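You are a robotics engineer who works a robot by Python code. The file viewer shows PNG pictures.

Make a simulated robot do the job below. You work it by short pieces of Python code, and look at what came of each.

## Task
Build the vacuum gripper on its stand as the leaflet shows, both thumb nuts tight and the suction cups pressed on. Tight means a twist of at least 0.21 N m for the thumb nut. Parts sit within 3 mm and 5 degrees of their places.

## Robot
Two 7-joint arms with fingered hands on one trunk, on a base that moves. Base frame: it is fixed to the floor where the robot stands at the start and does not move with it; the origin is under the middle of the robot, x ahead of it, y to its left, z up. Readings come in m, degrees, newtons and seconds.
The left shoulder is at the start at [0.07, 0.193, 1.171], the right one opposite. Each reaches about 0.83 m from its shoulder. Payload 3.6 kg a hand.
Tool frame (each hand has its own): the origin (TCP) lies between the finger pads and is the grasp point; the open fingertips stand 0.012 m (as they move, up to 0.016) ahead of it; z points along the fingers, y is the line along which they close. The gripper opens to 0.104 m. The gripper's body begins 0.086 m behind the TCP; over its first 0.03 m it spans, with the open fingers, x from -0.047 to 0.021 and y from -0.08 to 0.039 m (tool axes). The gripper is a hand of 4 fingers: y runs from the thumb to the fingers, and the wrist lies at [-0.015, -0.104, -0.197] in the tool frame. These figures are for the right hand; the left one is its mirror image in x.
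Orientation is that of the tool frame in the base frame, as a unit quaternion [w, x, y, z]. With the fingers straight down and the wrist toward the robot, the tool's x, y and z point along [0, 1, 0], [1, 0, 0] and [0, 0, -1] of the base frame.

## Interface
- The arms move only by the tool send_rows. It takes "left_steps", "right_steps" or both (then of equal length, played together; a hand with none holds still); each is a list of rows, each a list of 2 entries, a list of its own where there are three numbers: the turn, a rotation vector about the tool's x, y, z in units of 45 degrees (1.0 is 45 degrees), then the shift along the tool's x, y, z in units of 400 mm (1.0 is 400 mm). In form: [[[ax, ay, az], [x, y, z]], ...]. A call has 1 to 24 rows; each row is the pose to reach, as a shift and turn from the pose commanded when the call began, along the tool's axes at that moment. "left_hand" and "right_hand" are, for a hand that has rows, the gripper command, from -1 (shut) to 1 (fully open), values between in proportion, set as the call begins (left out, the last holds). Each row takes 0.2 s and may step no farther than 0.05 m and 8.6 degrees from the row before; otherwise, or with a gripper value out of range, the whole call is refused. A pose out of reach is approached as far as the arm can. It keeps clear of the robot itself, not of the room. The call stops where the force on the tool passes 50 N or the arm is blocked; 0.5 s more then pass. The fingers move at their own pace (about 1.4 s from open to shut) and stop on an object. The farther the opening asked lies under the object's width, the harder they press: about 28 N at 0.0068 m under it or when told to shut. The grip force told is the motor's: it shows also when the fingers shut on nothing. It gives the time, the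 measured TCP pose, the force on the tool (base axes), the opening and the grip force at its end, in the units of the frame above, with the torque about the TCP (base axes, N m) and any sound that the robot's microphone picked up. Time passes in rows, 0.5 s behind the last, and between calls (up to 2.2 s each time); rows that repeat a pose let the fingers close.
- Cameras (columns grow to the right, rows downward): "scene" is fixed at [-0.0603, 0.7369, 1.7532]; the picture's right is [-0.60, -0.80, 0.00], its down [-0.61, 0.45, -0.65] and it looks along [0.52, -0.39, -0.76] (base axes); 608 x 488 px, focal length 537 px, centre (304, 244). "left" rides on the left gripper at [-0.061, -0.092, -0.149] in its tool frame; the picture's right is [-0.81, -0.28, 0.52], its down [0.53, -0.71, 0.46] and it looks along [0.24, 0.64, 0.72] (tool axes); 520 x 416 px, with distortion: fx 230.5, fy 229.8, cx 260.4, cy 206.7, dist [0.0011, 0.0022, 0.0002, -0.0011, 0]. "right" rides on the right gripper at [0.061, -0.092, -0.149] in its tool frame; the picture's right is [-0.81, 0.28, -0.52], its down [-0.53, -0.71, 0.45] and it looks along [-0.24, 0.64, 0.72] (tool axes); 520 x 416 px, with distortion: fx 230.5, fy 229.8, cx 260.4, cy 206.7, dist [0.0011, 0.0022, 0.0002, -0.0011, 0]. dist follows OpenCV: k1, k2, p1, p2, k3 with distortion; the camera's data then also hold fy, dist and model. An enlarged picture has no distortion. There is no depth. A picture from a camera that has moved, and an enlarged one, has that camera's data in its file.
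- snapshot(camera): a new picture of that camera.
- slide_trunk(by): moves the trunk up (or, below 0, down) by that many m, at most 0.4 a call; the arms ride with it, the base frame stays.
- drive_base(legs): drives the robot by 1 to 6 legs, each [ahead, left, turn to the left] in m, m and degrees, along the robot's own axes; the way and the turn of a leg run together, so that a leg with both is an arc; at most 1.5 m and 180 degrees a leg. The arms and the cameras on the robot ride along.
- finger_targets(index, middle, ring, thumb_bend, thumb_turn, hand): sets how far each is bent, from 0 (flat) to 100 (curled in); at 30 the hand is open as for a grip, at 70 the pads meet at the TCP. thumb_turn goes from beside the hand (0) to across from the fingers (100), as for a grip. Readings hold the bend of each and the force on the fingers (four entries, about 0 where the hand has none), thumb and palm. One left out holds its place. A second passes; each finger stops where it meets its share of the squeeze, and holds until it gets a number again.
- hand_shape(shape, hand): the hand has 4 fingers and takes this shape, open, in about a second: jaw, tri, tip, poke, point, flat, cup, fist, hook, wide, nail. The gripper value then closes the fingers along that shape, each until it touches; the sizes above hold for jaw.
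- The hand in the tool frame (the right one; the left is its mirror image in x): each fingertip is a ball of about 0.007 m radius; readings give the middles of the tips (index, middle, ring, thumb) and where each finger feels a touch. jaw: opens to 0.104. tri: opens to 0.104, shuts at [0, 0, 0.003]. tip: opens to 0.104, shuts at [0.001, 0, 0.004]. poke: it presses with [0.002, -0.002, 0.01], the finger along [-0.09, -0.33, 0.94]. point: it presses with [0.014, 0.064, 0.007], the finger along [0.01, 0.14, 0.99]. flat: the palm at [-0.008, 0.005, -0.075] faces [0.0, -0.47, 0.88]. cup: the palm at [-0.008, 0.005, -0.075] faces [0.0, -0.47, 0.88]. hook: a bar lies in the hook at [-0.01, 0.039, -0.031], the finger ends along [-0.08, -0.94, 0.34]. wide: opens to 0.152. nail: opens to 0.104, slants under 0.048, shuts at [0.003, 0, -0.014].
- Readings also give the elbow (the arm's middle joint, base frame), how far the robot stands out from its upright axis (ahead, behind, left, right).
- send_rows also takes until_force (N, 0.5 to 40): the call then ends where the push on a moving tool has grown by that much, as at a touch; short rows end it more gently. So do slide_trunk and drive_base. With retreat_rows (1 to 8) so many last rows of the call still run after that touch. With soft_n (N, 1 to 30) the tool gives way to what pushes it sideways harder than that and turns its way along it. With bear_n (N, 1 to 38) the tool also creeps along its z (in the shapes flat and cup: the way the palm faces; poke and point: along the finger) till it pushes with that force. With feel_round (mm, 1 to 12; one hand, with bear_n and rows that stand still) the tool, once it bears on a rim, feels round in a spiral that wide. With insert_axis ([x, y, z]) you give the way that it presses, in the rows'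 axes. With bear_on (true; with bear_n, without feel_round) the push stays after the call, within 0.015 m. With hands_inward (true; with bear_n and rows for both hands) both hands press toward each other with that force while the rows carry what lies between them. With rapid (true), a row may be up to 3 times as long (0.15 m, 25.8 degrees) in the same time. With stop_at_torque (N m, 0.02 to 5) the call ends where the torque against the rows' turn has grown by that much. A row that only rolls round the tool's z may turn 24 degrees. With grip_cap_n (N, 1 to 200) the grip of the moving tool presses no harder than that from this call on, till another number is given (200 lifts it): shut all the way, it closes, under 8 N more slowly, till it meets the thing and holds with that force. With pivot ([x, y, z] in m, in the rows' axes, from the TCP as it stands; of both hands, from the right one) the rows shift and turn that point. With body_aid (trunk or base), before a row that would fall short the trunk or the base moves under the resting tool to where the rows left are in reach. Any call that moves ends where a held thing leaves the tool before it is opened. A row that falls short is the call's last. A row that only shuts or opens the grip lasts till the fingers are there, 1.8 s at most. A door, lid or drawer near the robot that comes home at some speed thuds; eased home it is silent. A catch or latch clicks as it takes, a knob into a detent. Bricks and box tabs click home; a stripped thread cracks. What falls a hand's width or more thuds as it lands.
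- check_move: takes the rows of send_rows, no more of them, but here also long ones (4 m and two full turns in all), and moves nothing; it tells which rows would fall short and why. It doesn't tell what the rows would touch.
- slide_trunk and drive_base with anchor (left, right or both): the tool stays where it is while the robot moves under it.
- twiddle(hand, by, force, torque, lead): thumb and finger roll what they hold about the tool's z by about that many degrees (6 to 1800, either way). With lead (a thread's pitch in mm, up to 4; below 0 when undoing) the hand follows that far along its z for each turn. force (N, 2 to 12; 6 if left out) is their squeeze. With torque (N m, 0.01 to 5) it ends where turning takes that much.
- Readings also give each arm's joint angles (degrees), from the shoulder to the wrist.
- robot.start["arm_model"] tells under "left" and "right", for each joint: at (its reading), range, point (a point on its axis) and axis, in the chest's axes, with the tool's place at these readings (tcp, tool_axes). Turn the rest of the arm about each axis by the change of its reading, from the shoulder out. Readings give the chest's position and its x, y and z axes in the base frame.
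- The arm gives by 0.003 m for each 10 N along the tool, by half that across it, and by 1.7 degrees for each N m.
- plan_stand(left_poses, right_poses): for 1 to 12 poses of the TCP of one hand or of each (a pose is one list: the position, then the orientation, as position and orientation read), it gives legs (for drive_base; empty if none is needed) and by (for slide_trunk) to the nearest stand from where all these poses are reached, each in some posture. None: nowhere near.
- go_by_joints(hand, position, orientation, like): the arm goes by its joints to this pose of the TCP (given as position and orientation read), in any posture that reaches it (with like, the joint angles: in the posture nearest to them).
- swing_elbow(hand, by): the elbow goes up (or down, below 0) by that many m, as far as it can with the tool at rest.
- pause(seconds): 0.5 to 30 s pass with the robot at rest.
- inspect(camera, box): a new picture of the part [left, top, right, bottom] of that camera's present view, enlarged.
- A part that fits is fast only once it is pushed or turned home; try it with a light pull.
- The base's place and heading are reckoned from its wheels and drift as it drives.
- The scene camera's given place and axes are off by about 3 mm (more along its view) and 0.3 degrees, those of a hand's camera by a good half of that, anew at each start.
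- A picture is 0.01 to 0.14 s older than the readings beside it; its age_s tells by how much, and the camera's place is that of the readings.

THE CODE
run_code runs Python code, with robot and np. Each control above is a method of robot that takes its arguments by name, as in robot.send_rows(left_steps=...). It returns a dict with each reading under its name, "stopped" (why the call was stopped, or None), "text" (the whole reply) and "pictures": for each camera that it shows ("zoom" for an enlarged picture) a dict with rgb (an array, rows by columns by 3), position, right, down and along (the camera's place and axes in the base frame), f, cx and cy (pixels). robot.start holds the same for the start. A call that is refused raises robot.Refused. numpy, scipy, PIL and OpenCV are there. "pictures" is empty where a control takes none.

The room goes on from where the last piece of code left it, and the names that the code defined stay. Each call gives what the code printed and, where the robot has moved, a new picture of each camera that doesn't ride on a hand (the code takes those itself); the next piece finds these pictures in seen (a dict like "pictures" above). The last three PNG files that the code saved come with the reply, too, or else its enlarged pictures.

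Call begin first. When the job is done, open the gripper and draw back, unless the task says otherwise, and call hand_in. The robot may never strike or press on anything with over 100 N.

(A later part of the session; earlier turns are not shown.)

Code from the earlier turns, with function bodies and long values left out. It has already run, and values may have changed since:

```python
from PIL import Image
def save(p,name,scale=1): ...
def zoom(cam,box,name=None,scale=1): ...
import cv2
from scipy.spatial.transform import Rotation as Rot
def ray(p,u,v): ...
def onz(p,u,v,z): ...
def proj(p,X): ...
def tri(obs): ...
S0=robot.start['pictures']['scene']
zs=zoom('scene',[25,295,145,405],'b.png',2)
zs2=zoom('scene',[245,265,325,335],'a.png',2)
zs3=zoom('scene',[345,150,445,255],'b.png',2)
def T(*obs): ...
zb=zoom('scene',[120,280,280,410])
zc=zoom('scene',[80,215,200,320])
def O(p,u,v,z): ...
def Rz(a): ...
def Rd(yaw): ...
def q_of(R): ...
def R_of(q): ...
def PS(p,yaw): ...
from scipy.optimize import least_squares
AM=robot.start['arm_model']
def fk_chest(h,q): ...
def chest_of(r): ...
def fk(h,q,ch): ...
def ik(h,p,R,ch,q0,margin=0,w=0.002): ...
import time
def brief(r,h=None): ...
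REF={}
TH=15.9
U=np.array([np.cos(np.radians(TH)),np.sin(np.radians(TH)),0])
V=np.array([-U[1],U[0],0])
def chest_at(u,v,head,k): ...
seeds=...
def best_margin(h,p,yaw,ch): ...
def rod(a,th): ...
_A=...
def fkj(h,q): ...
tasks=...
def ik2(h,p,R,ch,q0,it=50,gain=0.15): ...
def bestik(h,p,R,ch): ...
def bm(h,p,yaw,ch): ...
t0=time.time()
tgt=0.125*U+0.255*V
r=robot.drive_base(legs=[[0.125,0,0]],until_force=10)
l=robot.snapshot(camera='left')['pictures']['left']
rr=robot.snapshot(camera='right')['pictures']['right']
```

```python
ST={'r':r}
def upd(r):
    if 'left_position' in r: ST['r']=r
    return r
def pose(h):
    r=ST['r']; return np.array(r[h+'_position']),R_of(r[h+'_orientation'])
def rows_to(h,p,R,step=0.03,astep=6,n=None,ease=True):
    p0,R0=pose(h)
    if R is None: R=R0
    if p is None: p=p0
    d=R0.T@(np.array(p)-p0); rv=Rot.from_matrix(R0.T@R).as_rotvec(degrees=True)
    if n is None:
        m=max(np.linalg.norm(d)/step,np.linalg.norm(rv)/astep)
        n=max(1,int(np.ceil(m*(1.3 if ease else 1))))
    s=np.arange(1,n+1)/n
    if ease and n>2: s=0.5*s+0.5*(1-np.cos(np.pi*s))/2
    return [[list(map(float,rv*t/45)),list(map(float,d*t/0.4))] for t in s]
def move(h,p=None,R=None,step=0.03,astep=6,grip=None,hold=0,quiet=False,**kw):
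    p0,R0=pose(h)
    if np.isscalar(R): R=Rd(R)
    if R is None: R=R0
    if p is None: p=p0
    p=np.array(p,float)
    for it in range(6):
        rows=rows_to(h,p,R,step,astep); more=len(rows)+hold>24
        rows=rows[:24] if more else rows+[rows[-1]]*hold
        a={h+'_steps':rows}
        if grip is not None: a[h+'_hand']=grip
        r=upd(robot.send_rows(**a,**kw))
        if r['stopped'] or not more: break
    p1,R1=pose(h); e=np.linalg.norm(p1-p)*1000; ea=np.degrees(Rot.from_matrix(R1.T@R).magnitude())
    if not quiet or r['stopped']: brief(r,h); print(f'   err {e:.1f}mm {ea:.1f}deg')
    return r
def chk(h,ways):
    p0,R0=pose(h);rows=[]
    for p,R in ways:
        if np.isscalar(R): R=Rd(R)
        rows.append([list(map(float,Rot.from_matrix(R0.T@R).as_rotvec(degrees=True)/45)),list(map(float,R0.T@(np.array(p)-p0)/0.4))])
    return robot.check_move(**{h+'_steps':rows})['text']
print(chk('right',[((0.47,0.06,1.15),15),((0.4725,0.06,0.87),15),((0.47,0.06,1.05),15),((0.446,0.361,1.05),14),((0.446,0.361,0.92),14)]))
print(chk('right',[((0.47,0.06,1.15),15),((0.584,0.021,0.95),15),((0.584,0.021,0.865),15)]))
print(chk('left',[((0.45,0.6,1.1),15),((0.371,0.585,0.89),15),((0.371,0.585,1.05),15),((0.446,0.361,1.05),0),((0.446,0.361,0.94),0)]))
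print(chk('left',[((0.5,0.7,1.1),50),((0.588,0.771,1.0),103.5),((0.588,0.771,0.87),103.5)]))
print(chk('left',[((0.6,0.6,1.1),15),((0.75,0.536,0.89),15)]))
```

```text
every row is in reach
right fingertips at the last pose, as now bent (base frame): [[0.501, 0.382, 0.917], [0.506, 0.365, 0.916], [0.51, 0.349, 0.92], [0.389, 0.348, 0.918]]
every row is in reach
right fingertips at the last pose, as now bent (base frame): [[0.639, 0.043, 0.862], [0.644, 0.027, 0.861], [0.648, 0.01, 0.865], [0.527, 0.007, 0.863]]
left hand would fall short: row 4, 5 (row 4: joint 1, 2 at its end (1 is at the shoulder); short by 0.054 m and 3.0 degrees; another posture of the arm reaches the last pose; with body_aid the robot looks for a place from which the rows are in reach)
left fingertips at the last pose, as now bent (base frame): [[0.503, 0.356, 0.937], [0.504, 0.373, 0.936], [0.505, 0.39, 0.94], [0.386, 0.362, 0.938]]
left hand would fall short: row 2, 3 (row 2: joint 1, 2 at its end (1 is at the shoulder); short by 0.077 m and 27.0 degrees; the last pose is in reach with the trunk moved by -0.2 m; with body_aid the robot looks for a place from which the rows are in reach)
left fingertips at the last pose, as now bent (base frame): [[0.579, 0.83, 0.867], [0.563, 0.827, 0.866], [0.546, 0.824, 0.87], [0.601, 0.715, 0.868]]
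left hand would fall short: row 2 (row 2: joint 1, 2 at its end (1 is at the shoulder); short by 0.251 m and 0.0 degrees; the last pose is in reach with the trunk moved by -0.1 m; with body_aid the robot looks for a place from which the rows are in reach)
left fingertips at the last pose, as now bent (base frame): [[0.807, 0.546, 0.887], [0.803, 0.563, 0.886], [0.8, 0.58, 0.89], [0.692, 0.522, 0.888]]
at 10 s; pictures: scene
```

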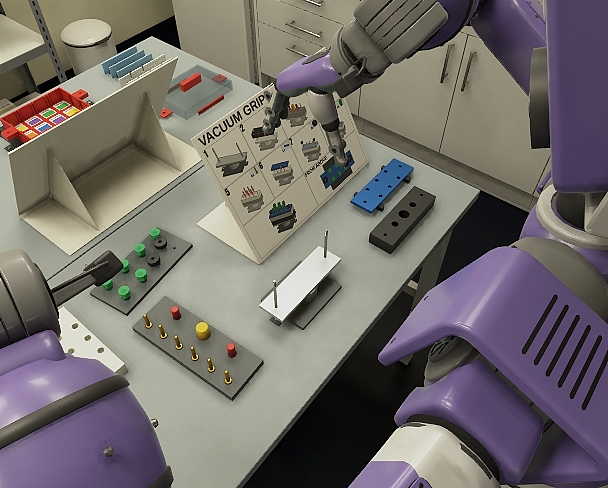

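```python
from scipy import ndimage as ndi
from scipy.signal import fftconvolve
CAL={'left':np.zeros(6),'right':np.zeros(6),'scene':np.zeros(6)}   # rotvec (cam frame), shift (cam frame)
def camRt(p,cal=None):
    R=np.array([p['right'],p['down'],p['along']],float).T
    u,_,vt=np.linalg.svd(R);R=u@vt
    c=CAL[p['cam']] if cal is None else cal
    return R@Rot.from_rotvec(c[:3]).as_matrix(), np.array(p['position'],float)+R@c[3:]
def P(p,X,cal=None):
    R,t=camRt(p,cal); d=(np.array(X,float)-t)@R
    x=d[...,0]/d[...,2];y=d[...,1]/d[...,2]
    if p.get('dist') is not None:
        k1,k2,p1,p2,k3=p['dist']; r2=x*x+y*y; s=1+k1*r2+k2*r2*r2+k3*r2**3
        x,y=x*s+2*p1*x*y+p2*(r2+2*x*x), y*s+p1*(r2+2*y*y)+2*p2*x*y
    return np.stack([p['cx']+p['f']*x,p['cy']+p.get('fy',p['f'])*y],-1)
def ray(p,u,v):
    R,t=camRt(p); fx=p['f']; fy=p.get('fy',fx)
    x=(u-p['cx'])/fx; y=(v-p['cy'])/fy
    if p.get('dist') is not None:
        K=np.array([[fx,0,p['cx']],[0,fy,p['cy']],[0,0,1.]])
        x,y=cv2.undistortPoints(np.array([[[u,v]]],float),K,np.array(p['dist'],float))[0,0]
    d=R@np.array([x,y,1.]); return t,d/np.linalg.norm(d)
def snap(cam,name=None,scale=2):
    p=dict(robot.snapshot(camera=cam)['pictures'][cam]);p['cam']=cam
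    if name: save(p,name,scale)
    return p
def zoom(cam,box,name=None,scale=2):
    z=dict(robot.inspect(camera=cam,box=[int(round(b)) for b in box])['pictures']['zoom']);z['cam']=cam
    if name: save(z,name,scale)
    return z
def zoomat(full,Xs,pad=15,name=None,scale=2,minw=None):
    uv=np.atleast_2d(P(full,np.array(Xs,float)));H,W=full['rgb'].shape[:2]
    lo=uv.min(0)-pad;hi=uv.max(0)+pad;c=(lo+hi)/2
    w=max(hi[0]-lo[0],(hi[1]-lo[1])*W/H,minw or W/6);w=min(w,W);h=w*H/W
    c[0]=np.clip(c[0],w/2,W-w/2);c[1]=np.clip(c[1],h/2,H-h/2)
    return zoom(full['cam'],[c[0]-w/2,c[1]-h/2,c[0]+w/2,c[1]+h/2],name,scale)
def samp(p,X):
    uv=P(p,X)-0.5;im=np.asarray(p['rgb']).astype(np.float32)
    sh=uv.shape[:-1];uv=uv.reshape(-1,2)
    out=np.stack([ndi.map_coordinates(im[...,c],[uv[:,1],uv[:,0]],order=1,cval=np.nan) for c in range(3)],-1)
    return out.reshape(sh+(3,))
def rect(p,C,half,res=0.0002):
    n=int(half/res);g=np.arange(-n,n+1)*res
    X=np.stack(np.broadcast_arrays(C[0]-g[:,None],C[1]-g[None,:],C[2]+0*g[:,None]),-1)
    return samp(p,X)
def circ(p,C,r,search=0.004,band=0.0012,res=0.0002):
    C=np.array(C,float)
    if search>0:
        im=rect(p,C,r+search+0.002,res)
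        if np.isnan(im).mean()>0.3: return None
        im=np.nan_to_num(im,nan=np.nanmean(im));im=np.log(im+25)
        n=int((r+0.0015)/res);g=np.arange(-n,n+1)*res;rr_=np.hypot(g[:,None],g[None,:])+1e-9
        ring=np.exp(-((rr_-r)/0.0004)**2/2);sc=0
        for c in range(3):
            gx=ndi.gaussian_filter(im[...,c],1.5,order=(1,0));gy=ndi.gaussian_filter(im[...,c],1.5,order=(0,1))
            m=np.hypot(gx,gy)+0.004
            sc=sc+np.abs(fftconvolve(gx/m,ring*g[:,None]/rr_,'valid')+fftconvolve(gy/m,ring*g[None,:]/rr_,'valid'))
        i,j=np.unravel_index(sc.argmax(),sc.shape);k=(sc.shape[0]-1)/2
        C=C+np.array([-(i-k)*res,-(j-k)*res,0])
    a=np.linspace(0,2*np.pi,72,endpoint=False);D=np.stack([np.cos(a),np.sin(a),0*a],-1)
    for it in range(2):
        s=r+np.arange(-band,band+1e-9,0.00005)
        pr=samp(p,C+D[:,None,:]*s[None,:,None])
        if np.isnan(pr).any(): return None
        g=np.linalg.norm(ndi.gaussian_filter1d(pr,2.5,axis=1,order=1),axis=2)
        k=g[:,2:-2].argmax(1)+2;w=g[np.arange(72),k];ok=w>0.15*np.median(w)
        e=s[k];A=np.c_[D[:,:2],np.ones(72)];W=ok*1.
        for _ in range(8):
            x=np.linalg.lstsq(A*W[:,None],e*W,rcond=None)[0];rs=e-A@x;W=ok/(1+(rs/0.00015)**2)
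        C=C+np.r_[x[:2],0];r=x[2];band=min(band,0.0008)
    return dict(C=C,r=r,q=float(np.mean(np.abs(rs)<0.0002)),uv=P(p,C))
def mark(p,Xs,name,scale=2,circles=()):
    im=cv2.resize(np.asarray(p['rgb']).astype(np.uint8),None,fx=scale,fy=scale,interpolation=cv2.INTER_CUBIC)
    for X in Xs:
        u,v=P(p,X)*scale-0.5
        if abs(u)<5000 and abs(v)<5000: cv2.drawMarker(im,(int(round(u)),int(round(v))),(255,0,255),cv2.MARKER_CROSS,12,1)
    a=np.linspace(0,2*np.pi,48)
    for C,r in circles:
        uv=P(p,np.array(C)+r*np.stack([np.cos(a),np.sin(a),0*a],-1))*scale-0.5
        cv2.polylines(im,[(uv*16).astype(np.int32)],True,(255,255,0),1,cv2.LINE_AA,4)
    if name: Image.fromarray(im).save(name)
    return im
move('right',(0.42,0.15,1.25),15)
move('right',(0.47,-0.06,1.08),15)
f=snap('right','r.png')
```

```text
t=12.2 stopped=None
 right: p=[0.4201, 0.1492, 1.2526] yaw=14.9 tilt=0.2 F=[-0.1, 0.3, -0.1] M=[0.02, -0.01, 0.03] w=0.1036 gf=0.1 q=[122.7, 72.9, -77.0, 141.2, -93.0, 92.9, -112.4]
   err 2.7mm 0.2deg
t=15.1 stopped=None
 right: p=[0.4702, -0.0575, 1.0754] yaw=15.1 tilt=0.2 F=[0.8, -1.0, 0.9] M=[-0.01, 0.0, 0.01] w=0.1036 gf=0.1 q=[103.0, 109.9, -98.8, 126.1, -106.5, 51.1, -159.0]
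   err 5.2mm 0.2deg
at 15 s; pictures: scene, r.png
```

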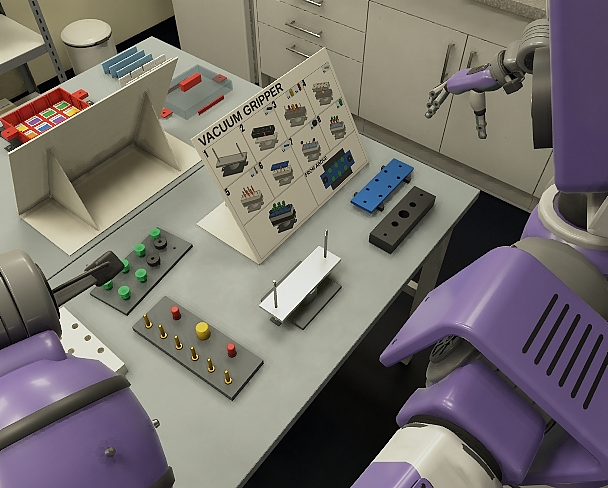

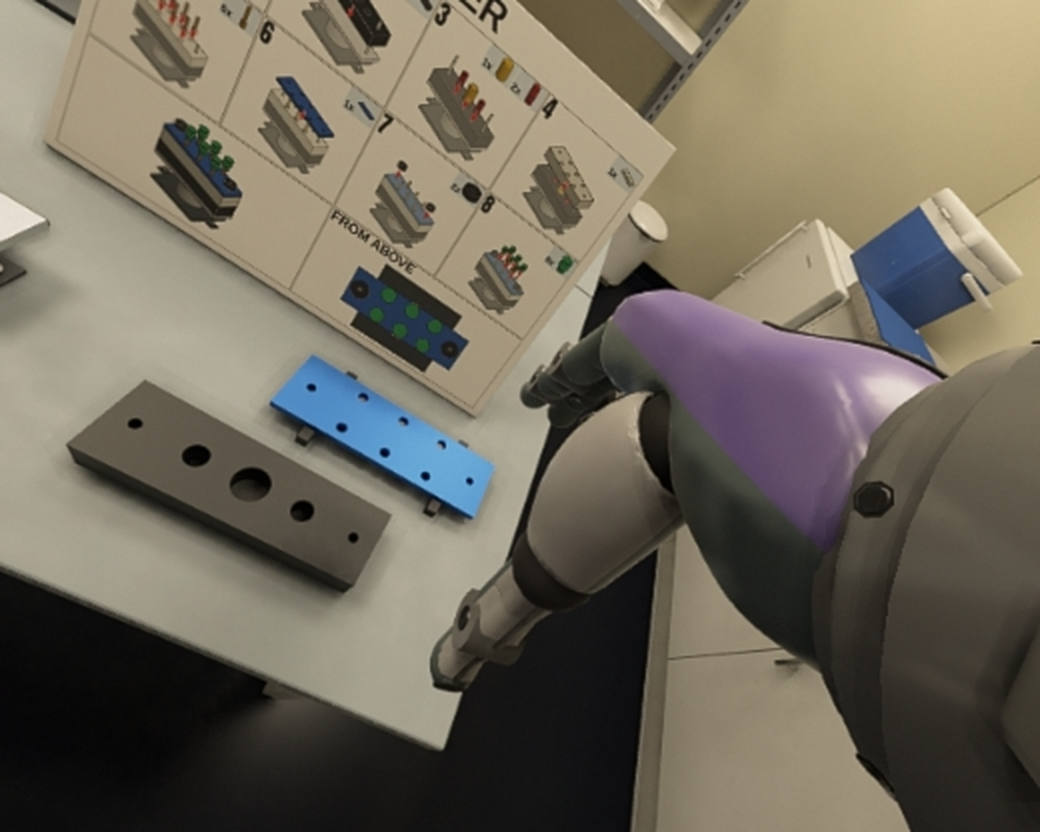

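```python
print(f['position'])
r=upd(robot.pause(seconds=1)); brief(r); print(r['chest position'],r['right_elbow'])
r=upd(robot.pause(seconds=1)); brief(r)
zoom('right',[235,55,335,165],'a.png')
zoom('right',[155,70,265,190],'b.png')
zoom('right',[50,0,190,115],'c.png')
```

```text
[ 0.3667 -0.023   1.2265]
t=16.1 stopped=None
 left: p=[0.3125, 0.7928, 1.2684] yaw=14.8 tilt=0.0 F=[-0.3, 0.4, -0.7] M=[-0.03, -0.03, -0.01] w=0.1036 gf=0.0 q=[31.8, 91.6, 7.3, 106.3, 89.5, -82.5, 16.7]
 right: p=[0.4701, -0.0571, 1.0756] yaw=15.0 tilt=0.2 F=[-0.2, -0.1, -0.7] M=[-0.01, -0.01, 0.02] w=0.1036 gf=0.1 q=[103.0, 109.9, -98.8, 126.2, -106.6, 51.2, -158.9]
[0.0429, 0.2698, 1.3074] [0.1148, -0.2245, 1.298]
t=17.1 stopped=None
 left: p=[0.3125, 0.7928, 1.2684] yaw=14.8 tilt=0.2 F=[0.3, -0.3, 0.5] M=[0.01, -0.02, 0.01] w=0.1036 gf=0.2 q=[31.8, 91.6, 7.3, 106.3, 89.5, -82.5, 16.7]
 right: p=[0.4701, -0.0571, 1.0756] yaw=15.0 tilt=0.2 F=[-0.8, -0.4, 0.0] M=[-0.02, 0.04, 0.02] w=0.1036 gf=0.0 q=[103.0, 109.9, -98.8, 126.2, -106.6, 51.2, -158.9]
at 17 s; pictures: scene, a.png, b.png, c.png
```

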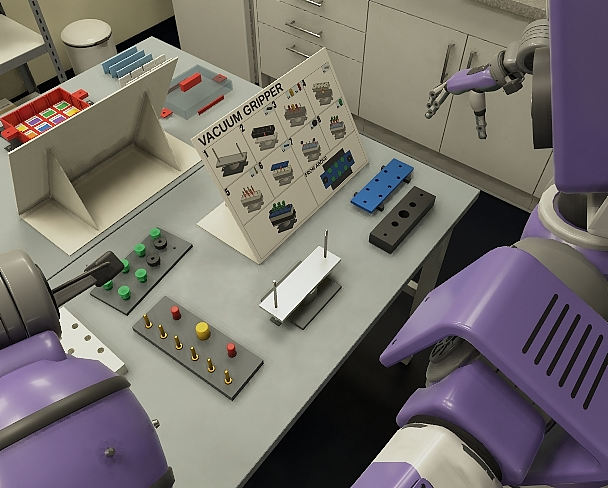

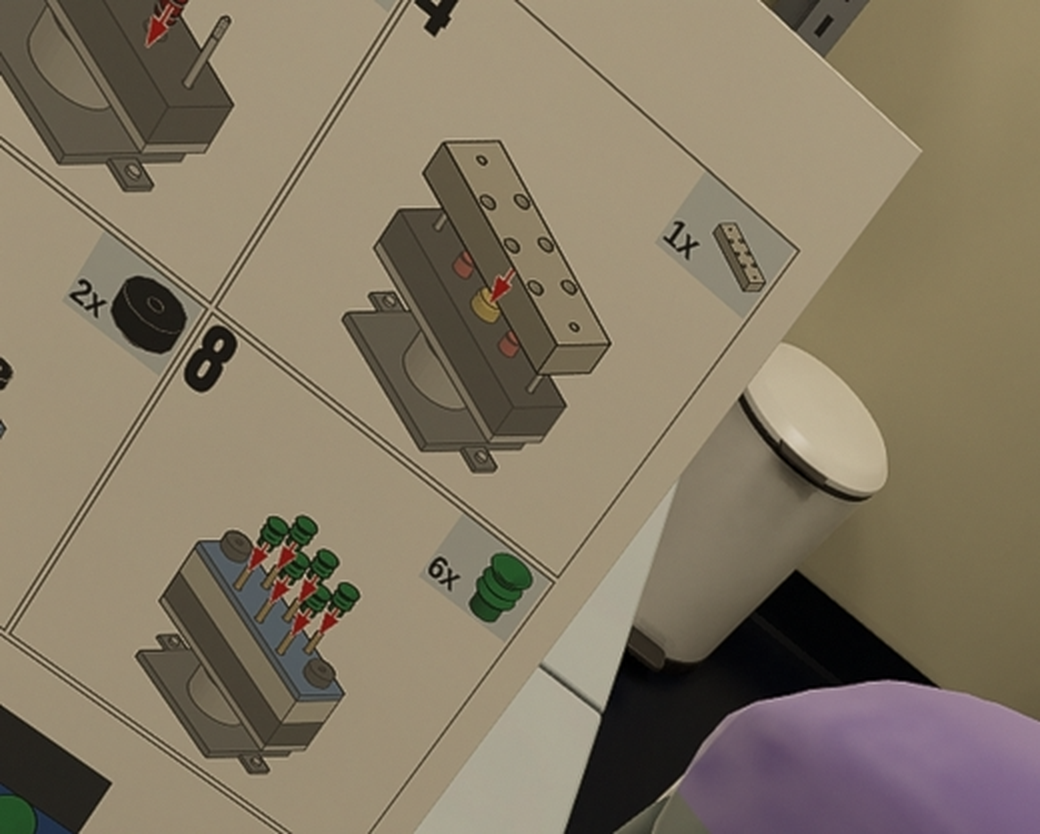

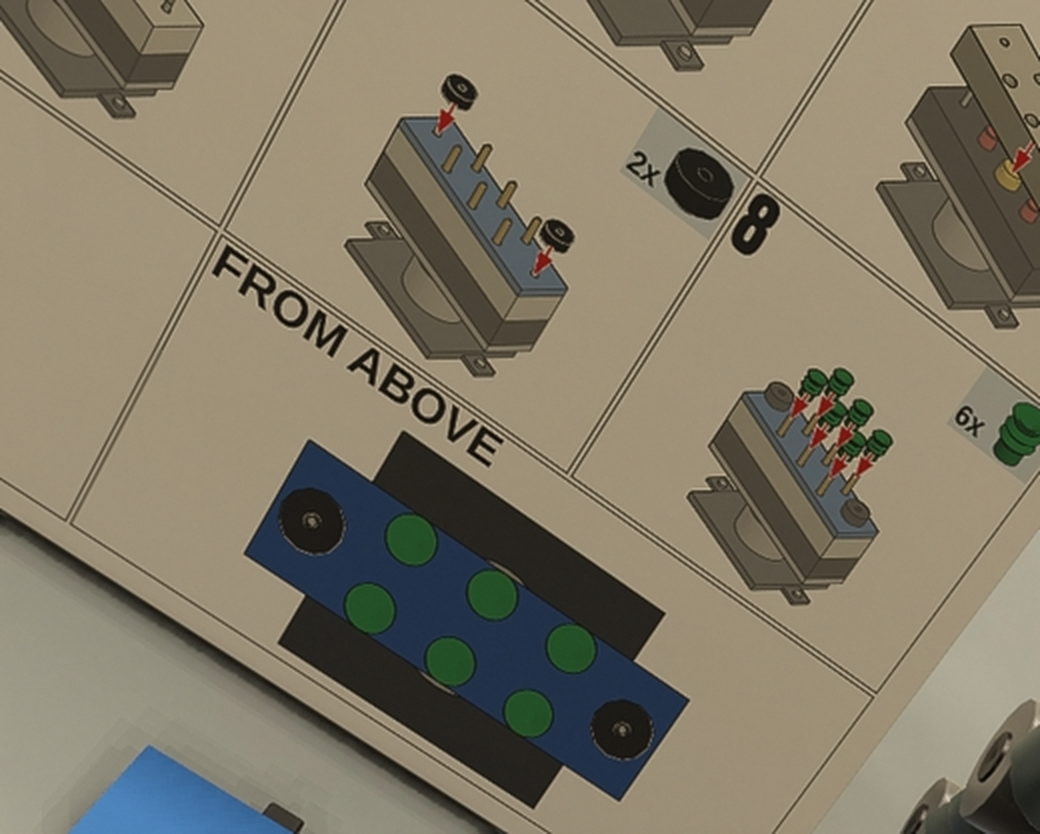

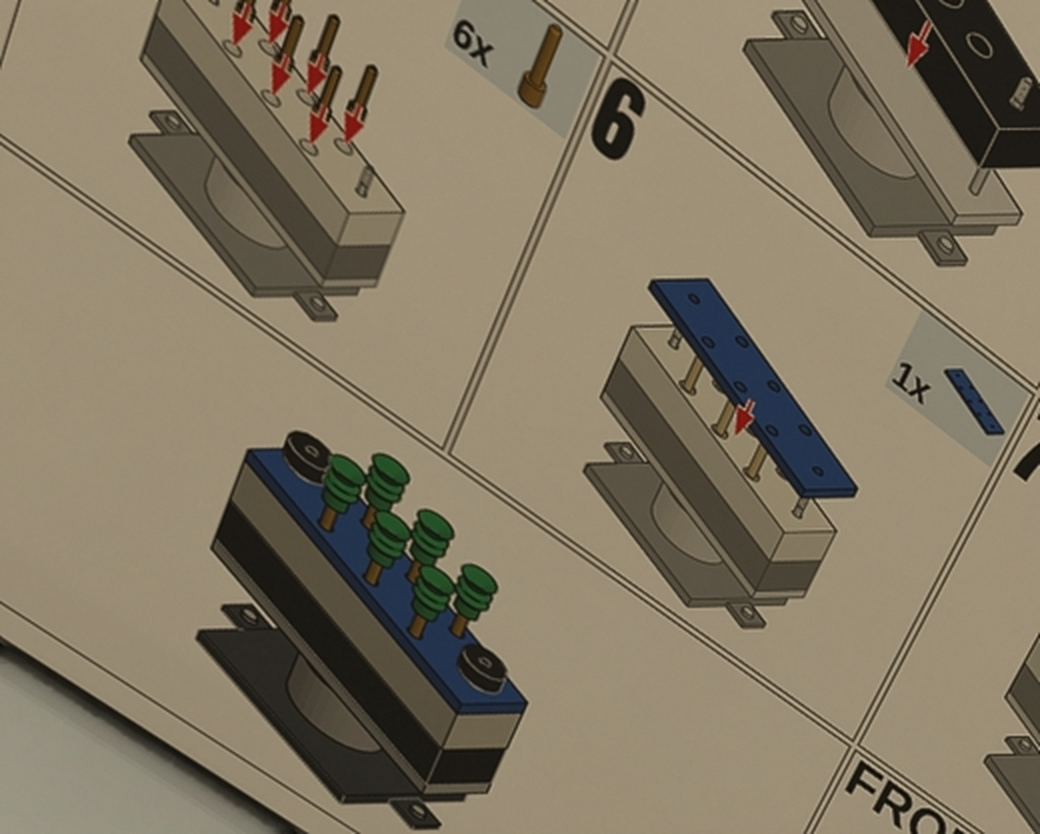

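```python
def frame(c,yaw):  # yaw: direction of the short axis (tool y for a cross grip); long axis to the left
    R=Rz(yaw); return lambda a,b,z=0: np.array(c)+R@np.array([b,a,z])
FE={}
fb=frame((0.4725,0.0604,0.879),15.3); fu=frame((0.584,0.021,0.867),15.7)
for i,(a,r_) in enumerate([(-0.0785,0.004),(-0.04,0.008),(0,0.0135),(0.04,0.008),(0.0785,0.004)]): FE[f'k{i}']=[fb(a,0),r_]
H8=[(-0.0785,0),(0.0785,0),(-0.04,-0.018),(0,-0.018),(0.04,-0.018),(-0.04,0.018),(0,0.018),(0.04,0.018)]
for i,(a,b) in enumerate(H8): FE[f'b{i}']=[fu(a,b),0.004 if i<2 else 0.0045]
def grp(g): return [k for k in FE if k[0]==g]
f=snap('right')
for g in 'kb':
    z=zoomat(f,[FE[k][0] for k in grp(g)],pad=14)
    res={k:circ(z,FE[k][0],FE[k][1],search=0.012) for k in grp(g)}
    for k,v in res.items(): print(k,v and ((v['C']-FE[k][0])*1000,round(v['r']*1000,2),round(v['q'],2)))
    mark(z,[],g+'.png',circles=[(v['C'],v['r']) for v in res.values() if v])
```

```text
k0 (array([-4.5517, -7.2075,  0.    ]), np.float64(3.88), 1.0)
k1 (array([-4.6148, -5.5455,  0.    ]), np.float64(7.96), 1.0)
k2 (array([-3.7998, -7.3091,  0.    ]), np.float64(12.48), 1.0)
k3 (array([-2.9139, -8.9971,  0.    ]), np.float64(7.97), 1.0)
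k4 (array([-2.9546, -7.3387,  0.    ]), np.float64(3.89), 1.0)
b0 (array([-5.5909, -7.2003,  0.    ]), np.float64(3.84), 1.0)
b1 (array([-3.6504, -6.3909,  0.    ]), np.float64(3.86), 1.0)
b2 (array([-5.2267, -7.0227,  0.    ]), np.float64(4.57), 1.0)
b3 (array([-4.7954, -6.5941,  0.    ]), np.float64(4.57), 1.0)
b4 (array([-4.3591, -6.1177,  0.    ]), np.float64(4.58), 1.0)
b5 (array([-4.8989, -7.4478,  0.    ]), np.float64(4.58), 1.0)
b6 (array([-4.4461, -6.9988,  0.    ]), np.float64(4.58), 1.0)
b7 (array([-4.0231, -6.5723,  0.    ]), np.float64(4.58), 1.0)
at 17 s; pictures: k.png, b.png
```

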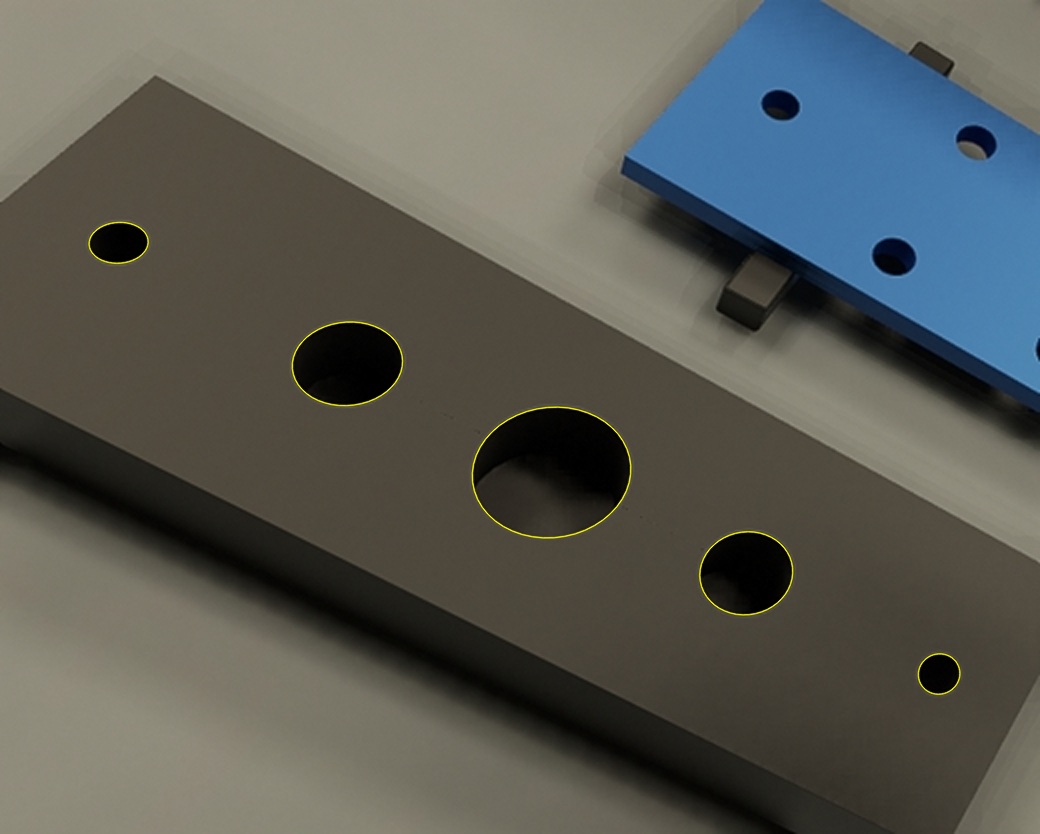

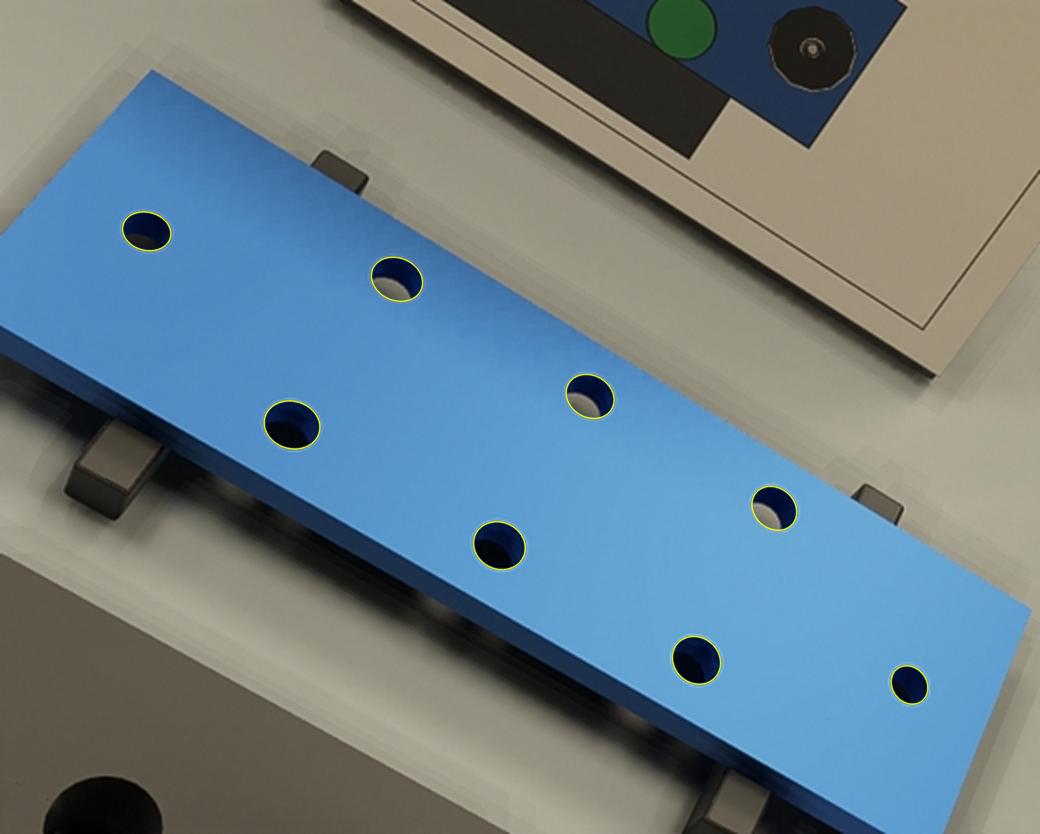

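```python
OBS=[];NV=[0]
def meta(p): return {k:v for k,v in p.items() if k!='rgb'}
def view(cam,groups,search=0.006,setpos=False,tag=None,qmin=0.8):
    f=snap(cam);NV[0]+=1;out=[];H,W=f['rgb'].shape[:2]
    for g in groups:
        ks=grp(g) if len(g)==1 else [g]
        R,t=camRt(f)
        ks=[k for k in ks if (FE[k][0]-t)@R[:,2]>0.03 and 5<P(f,FE[k][0])[0]<W-5 and 5<P(f,FE[k][0])[1]<H-5]
        if not ks: continue
        z=zoomat(f,[FE[k][0] for k in ks],pad=16)
        for k in ks:
            v=circ(z,FE[k][0],FE[k][1],search=search)
            if v and v['q']>qmin and abs(v['r']-FE[k][1])<max(0.0004,0.06*FE[k][1]):
                OBS.append((NV[0],meta(z),k,v['uv'])); out.append(k)
                if setpos: FE[k]=[v['C'],v['r']]
    print('view',NV[0],cam,out); return f
for k in FE: FE[k][0]=FE[k][0]+np.array([-0.004,-0.007,0])
FE['k2'][1]=0.0125
view('right','kb',setpos=True)
def Rt(yaw,fwd=0,side=0):  # fwd: fingers tilt along tool +y ; side: along tool +x
    return Rd(yaw)@Rot.from_euler('xy',[-fwd,side],degrees=True).as_matrix()
plan=[((0.50,-0.07,0.97),Rt(15)),((0.46,-0.05,1.03),Rt(50)),((0.47,-0.08,1.10),Rt(35,25)),((0.46,-0.06,1.05),Rt(0,0,20)),((0.46,0.0,1.08),Rt(-10,10,-15)),((0.42,0.10,1.10),Rt(-10))]
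print(chk('right',plan))
```

```text
view 1 right ['k0', 'k1', 'k2', 'k3', 'k4', 'b0', 'b1', 'b2', 'b3', 'b4', 'b5', 'b6', 'b7']
right hand would fall short: row 5, 6 (row 5: joint 4 at its end (1 is at the shoulder); short by 0.016 m and 9.0 degrees; the last pose is in reach with the trunk moved by -0.2 m; with body_aid the robot looks for a place from which the rows are in reach)
right fingertips at the last pose, as now bent (base frame): [[0.477, 0.095, 1.098], [0.476, 0.078, 1.097], [0.473, 0.061, 1.101], [0.361, 0.109, 1.099]]
at 17 s; pictures: scene, 055_zoom.png, 056_zoom.png
```

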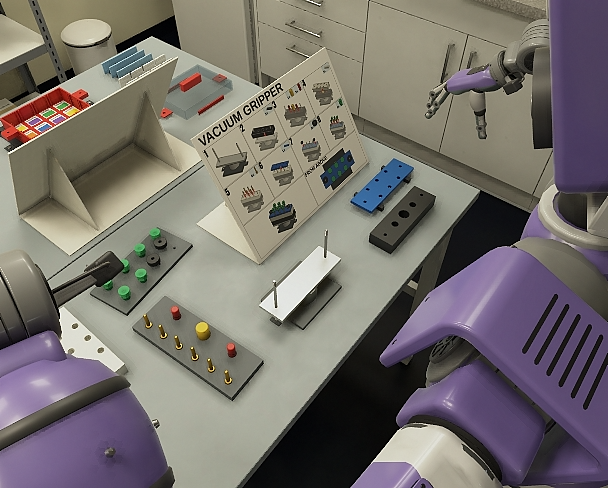

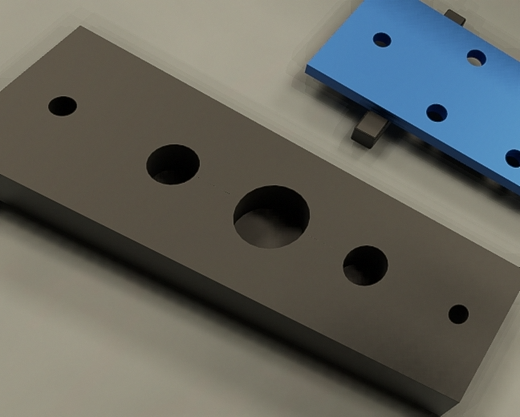

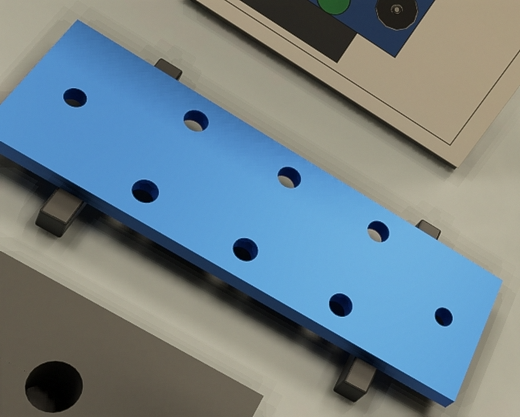

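```python
def go(h,p,R=None,fix=True,**kw):
    r=move(h,p,R,quiet=True,hold=2,**kw)
    if r['stopped']: return r
    if np.isscalar(R): R=Rd(R)
    p1,R1=pose(h); e=np.linalg.norm(p1-np.array(p))*1000; ea=0 if R is None else np.degrees(Rot.from_matrix(R1.T@R).magnitude())
    if fix and (e>0.8 or ea>0.35) and e<15:
        r=move(h,p,R,quiet=True,hold=2)
        p1,R1=pose(h); e=np.linalg.norm(p1-np.array(p))*1000; ea=0 if R is None else np.degrees(Rot.from_matrix(R1.T@R).magnitude())
    print(f"{h} at {p1} err {e:.1f}mm {ea:.1f}deg F={r[h+'_contact_force']} w={r[h+'_grip_width']} q={r[h+'_joint angles']}")
    return r
ims=[]
for p,R in plan[:4]+[((0.50,-0.03,1.06),Rt(20,10,-18))]:
    go('right',p,R,fix=False); f=view('right','kb'); ims.append(f['rgb'])
def sheet(ims,name,cols=3):
    ims=[np.asarray(i).astype(np.uint8) for i in ims]
    h=max(i.shape[0] for i in ims);w=max(i.shape[1] for i in ims);n=len(ims);rws=(n+cols-1)//cols
    S=np.zeros((rws*h,min(cols,n)*w,3),np.uint8)
    for k,i in enumerate(ims): S[k//cols*h:k//cols*h+i.shape[0],k%cols*w:k%cols*w+i.shape[1]]=i
    Image.fromarray(S).save(name)
sheet(ims,'s.png')
```

```text
right at [ 0.5006 -0.072   0.9717] err 2.7mm 0.2deg F=[0.5, -0.6, 1.1] w=0.1036 q=[97.1, 99.9, -113.9, 113.0, -118.0, 30.9, -152.7]
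view 2 right ['k0', 'k1', 'k2', 'k3', 'b0', 'b1', 'b2', 'b3', 'b4', 'b5', 'b6', 'b7']
right at [ 0.4595 -0.0485  1.0294] err 1.7mm 0.3deg F=[-0.2, 0.3, -0.9] w=0.1036 q=[-10.4, 131.4, -39.3, 113.3, -135.8, -26.3, -133.8]
view 3 right ['k0', 'k1', 'k2', 'k3', 'k4', 'b1', 'b2', 'b3', 'b4', 'b6', 'b7']
right at [ 0.4691 -0.0807  1.1005] err 1.2mm 0.4deg F=[0.9, -0.3, 2.0] w=0.1036 q=[23.5, 125.8, -66.4, 116.4, -121.2, -34.9, -147.7]
view 4 right ['k0', 'k1', 'k2', 'k3', 'k4', 'b0', 'b1', 'b2', 'b3', 'b4', 'b5', 'b6', 'b7']
right at [ 0.4601 -0.0596  1.0481] err 1.9mm 0.3deg F=[0.4, 0.4, -0.9] w=0.1036 q=[13.0, 124.8, -53.6, 121.5, -102.1, -8.2, -124.3]
view 5 right ['k0', 'k1', 'k2', 'k3', 'k4', 'b0', 'b1', 'b2', 'b3', 'b4', 'b5', 'b6', 'b7']
right at [ 0.5    -0.0301  1.0626] err 2.6mm 0.1deg F=[0.2, 0.6, -0.3] w=0.1036 q=[52.4, 105.5, -66.4, 134.7, -153.1, 40.4, -124.0]
view 6 right ['k0', 'k1', 'k2', 'k3', 'b0', 'b1', 'b2', 'b3', 'b4', 'b5', 'b6', 'b7']
at 30 s; pictures: scene, s.png
```

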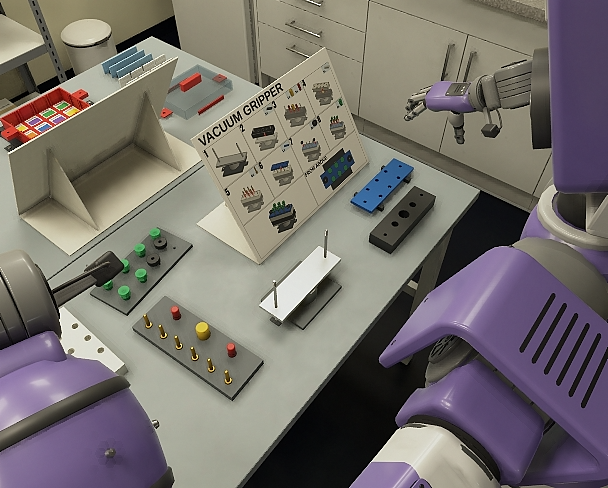

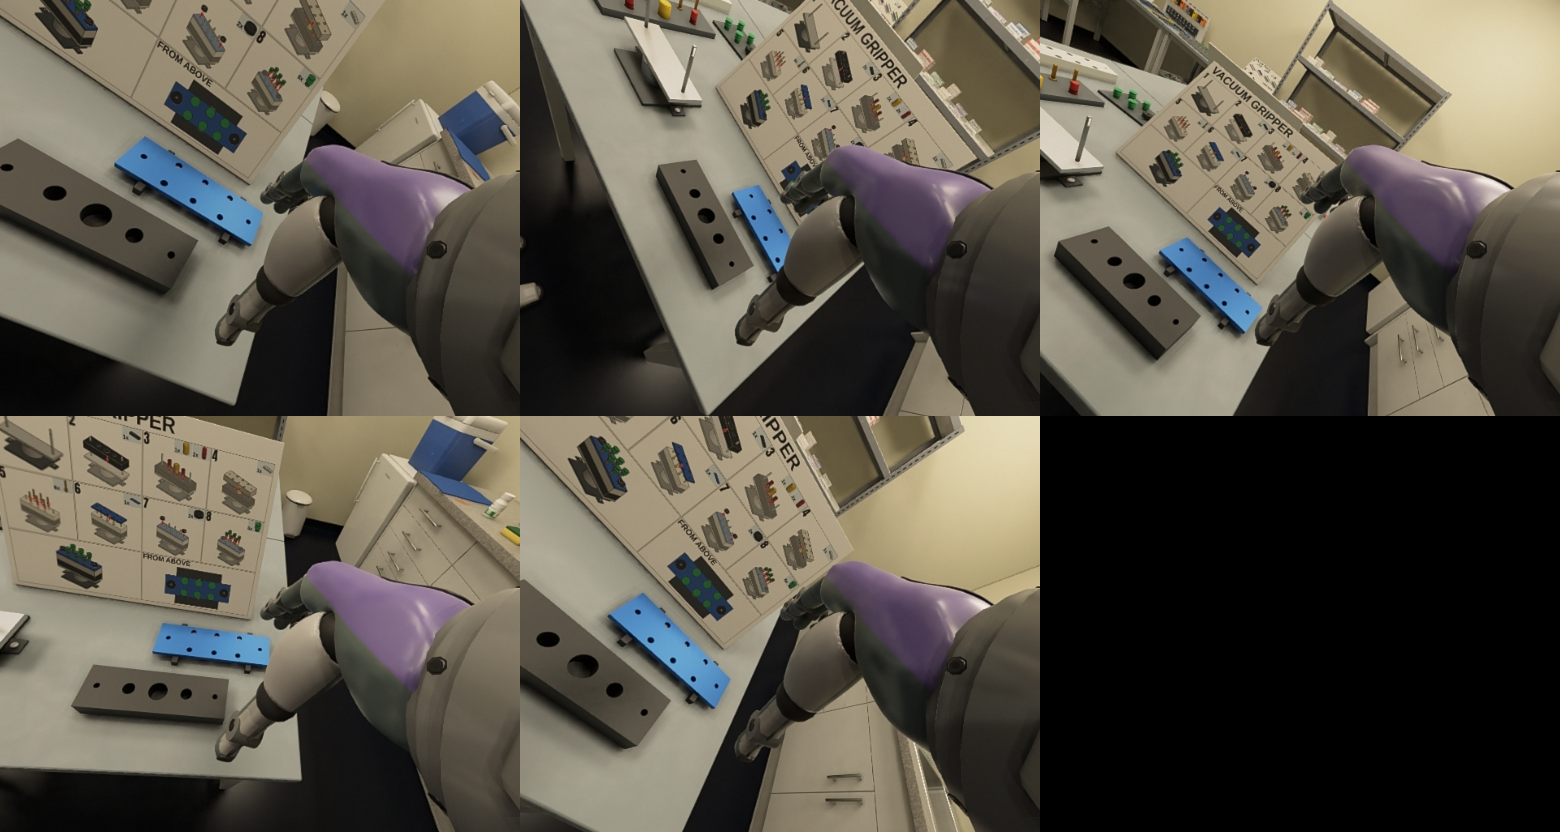

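```python
def BA(cams,sp=0.0005,sr=0.001,apply=True,verbose=True,fixed=()):
    obs=[o for o in OBS if o[1]['cam'] in cams or o[1]['cam'] in fixed]
    cnt={}
    for o in obs: cnt.setdefault(o[2],set()).add(o[0] if o[1]['cam']!='scene' else -1)
    ks=[k for k in cnt if len(cnt[k])>=2]; obs=[o for o in obs if o[2] in ks]
    vs=sorted({o[0] for o in obs if o[1]['cam']!='scene'})
    byp={}
    for o in obs: byp.setdefault((o[0],o[1]['f'],o[1]['cx'],o[1]['cy']),[]).append(o)
    G=[]
    for key,os_ in byp.items():
        m=os_[0][1];R=np.array([m['right'],m['down'],m['along']],float).T;u,_,vt=np.linalg.svd(R)
        G.append((key[0],m['cam'],u@vt,np.array(m['position']),np.array([ks.index(o[2]) for o in os_]),np.array([[(o[3][0]-m['cx'])/m['f'],(o[3][1]-m['cy'])/m['f']] for o in os_])))
    nc=6*len(cams);nk=3*len(ks)
    x0=np.r_[np.concatenate([CAL[c] for c in cams]),np.concatenate([FE[k][0] for k in ks]),np.zeros(6*len(vs))]
    lever={'right':np.array([-0.002,0.034,0.181]),'left':np.array([0.002,0.034,0.181])}
    def f(x,split=False):
        C={c:x[6*i:6*i+6] for i,c in enumerate(cams)};X=x[nc:nc+nk].reshape(-1,3);N=x[nc+nk:].reshape(-1,6);res=[]
        for v,c,R,t,idx,xy in G:
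            cal=C.get(c,CAL[c])
            if c!='scene':
                n=N[vs.index(v)];Rn=Rot.from_rotvec(n[:3]).as_matrix();piv=t+R@lever[c]
                t=piv+Rn@(t-piv)+n[3:];R=Rn@R
            t=t+R@cal[3:];R=R@Rot.from_rotvec(cal[:3]).as_matrix()
            d=(X[idx]-t)@R; res.append(((d[:,:2]/d[:,2:]-xy)*d[:,2:]).ravel()/0.0001)
        pri=[C[c]/(np.r_[[0.004]*3,[0.002]*3] if c!='scene' else np.r_[[0.02]*3,[0.02]*3]) for c in cams]
        if split: return res,N
        return np.concatenate(res+pri+[(N/np.r_[[sr]*3,[sp]*3]).ravel()])
    s=least_squares(f,x0,x_scale=1e-3,loss='soft_l1',f_scale=2)
    res,N=f(s.x,True);cov=np.linalg.inv(s.jac.T@s.jac);sd=np.sqrt(np.diag(cov))
    if verbose:
        print('rms mm',np.sqrt(np.mean(np.concatenate(res)**2))*0.1,'max',np.abs(np.concatenate(res)).max()*0.1)
        for i,c in enumerate(cams): print(c,np.degrees(s.x[6*i:6*i+3]).round(3),(s.x[6*i+3:6*i+6]*1000).round(2),'sd',np.degrees(sd[6*i:6*i+3]).round(3),(sd[6*i+3:6*i+6]*1000).round(2))
        if verbose>1:
            for v,n in zip(vs,N): print(' view',v,np.degrees(n[:3]).round(2),(n[3:]*1000).round(2))
        else: print('view noise rms',np.degrees(N[:,:3]).std(0).round(3),(N[:,3:]*1000).std(0).round(2))
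    if apply:
        for i,c in enumerate(cams): CAL[c]=s.x[6*i:6*i+6].copy()
        for i,k in enumerate(ks): FE[k][0]=s.x[nc+3*i:nc+3*i+3].copy()
    return {k:sd[nc+3*i:nc+3*i+3] for i,k in enumerate(ks)}
sd=BA(['right'],verbose=2)
for k in sd: print(k,FE[k][0],round(FE[k][1]*1000,2),(sd[k]*1000).round(2))
print(np.linalg.norm(FE['k0'][0]-FE['k4'][0]),np.linalg.norm(FE['b0'][0]-FE['b1'][0]))
```

```text
rms mm 0.016200453462171246 max 0.04982753128250133
right [ 0.146  0.061 -0.048] [ 0.39  0.03 -0.11] sd [0.102 0.102 0.122] [0.84 0.81 1.02]
 view 1 [0.   0.01 0.01] [-0.5  -0.06 -0.04]
 view 2 [ 0.02 -0.04  0.02] [-0.08 -0.08  0.16]
 view 3 [-0.   -0.01  0.05] [-0.25  0.04  0.81]
 view 4 [-0.02  0.01  0.01] [ 0.34 -0.18  0.01]
 view 5 [-0.01  0.01 -0.07] [ 0.09 -0.13 -0.44]
 view 6 [ 0.    0.01 -0.04] [ 0.39  0.45 -0.38]
k0 [ 0.4888 -0.0227  0.8803] 3.86 [0.77 0.76 1.33]
k1 [0.4785 0.016  0.8804] 7.97 [0.76 0.85 1.33]
k2 [0.4687 0.0527 0.8804] 12.47 [0.75 0.96 1.35]
k3 [0.459  0.0895 0.8804] 7.97 [0.76 1.08 1.38]
k4 [0.4488 0.1282 0.8804] 3.89 [0.79 1.26 1.47]
b0 [ 0.5986 -0.0615  0.8701] 3.83 [1.14 0.73 1.44]
b1 [0.558  0.0893 0.8703] 3.87 [1.02 1.09 1.46]
b2 [ 0.5712 -0.0294  0.8703] 4.56 [1.03 0.75 1.41]
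b3 [0.5608 0.0093 0.8703] 4.57 [1.   0.83 1.41]
b4 [0.5505 0.0479 0.8703] 4.57 [0.97 0.94 1.42]
b5 [ 0.6061 -0.0201  0.8702] 4.56 [1.17 0.79 1.44]
b6 [0.5956 0.0186 0.8703] 4.57 [1.13 0.87 1.44]
b7 [0.5852 0.0572 0.8703] 4.58 [1.11 0.98 1.45]
0.15606491746878842 0.15618802834125511
at 30 s; pictures: none, as the robot has not moved
```

```python
view('scene','kb',search=0.012)
sd=BA(['right','scene'])
for z_ in (zs,zs2,zs3,zb,zc,REF['stand'],REF['nuts'],S0): z_['cam']='scene'
go('right',(0.46,0.12,1.08),Rt(40),fix=False)
f=snap('right','r.png')
FE['r0']=[np.array([0.460,0.278,0.984]),0.0019];FE['r1']=[np.array([0.423,0.430,0.984]),0.0019]
z1=zoomat(f,[FE['r0'][0],FE['r1'][0],FE['r0'][0]-[0,0,.09],FE['r1'][0]-[0,0,.09]],name='a.png')
z2=zoomat(snap('scene'),[FE['r0'][0],FE['r1'][0],FE['r0'][0]-[0,0,.09],FE['r1'][0]-[0,0,.09]],name='b.png',pad=10)
```

```text
view 7 scene ['k0', 'k1', 'k2', 'k3', 'k4', 'b0', 'b1', 'b2', 'b3', 'b4', 'b5', 'b6', 'b7']
rms mm 0.017373508200190114 max 0.05188293038013628
right [ 0.144  0.049 -0.06 ] [ 0.44  0.01 -0.1 ] sd [0.101 0.098 0.118] [0.83 0.8  1.01]
scene [-0.022  0.266  0.3  ] [ 3.26 -2.73  0.69] sd [0.176 0.165 0.146] [4.15 3.78 5.61]
view noise rms [0.013 0.019 0.042] [0.31 0.22 0.41]
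right at [0.4599 0.1194 1.0789] err 1.3mm 0.2deg F=[-0.2, 0.9, -1.3] w=0.1036 q=[51.4, 87.0, -46.9, 135.2, -111.2, 54.5, -152.4]
at 32 s; pictures: scene, r.png, a.png, b.png
```

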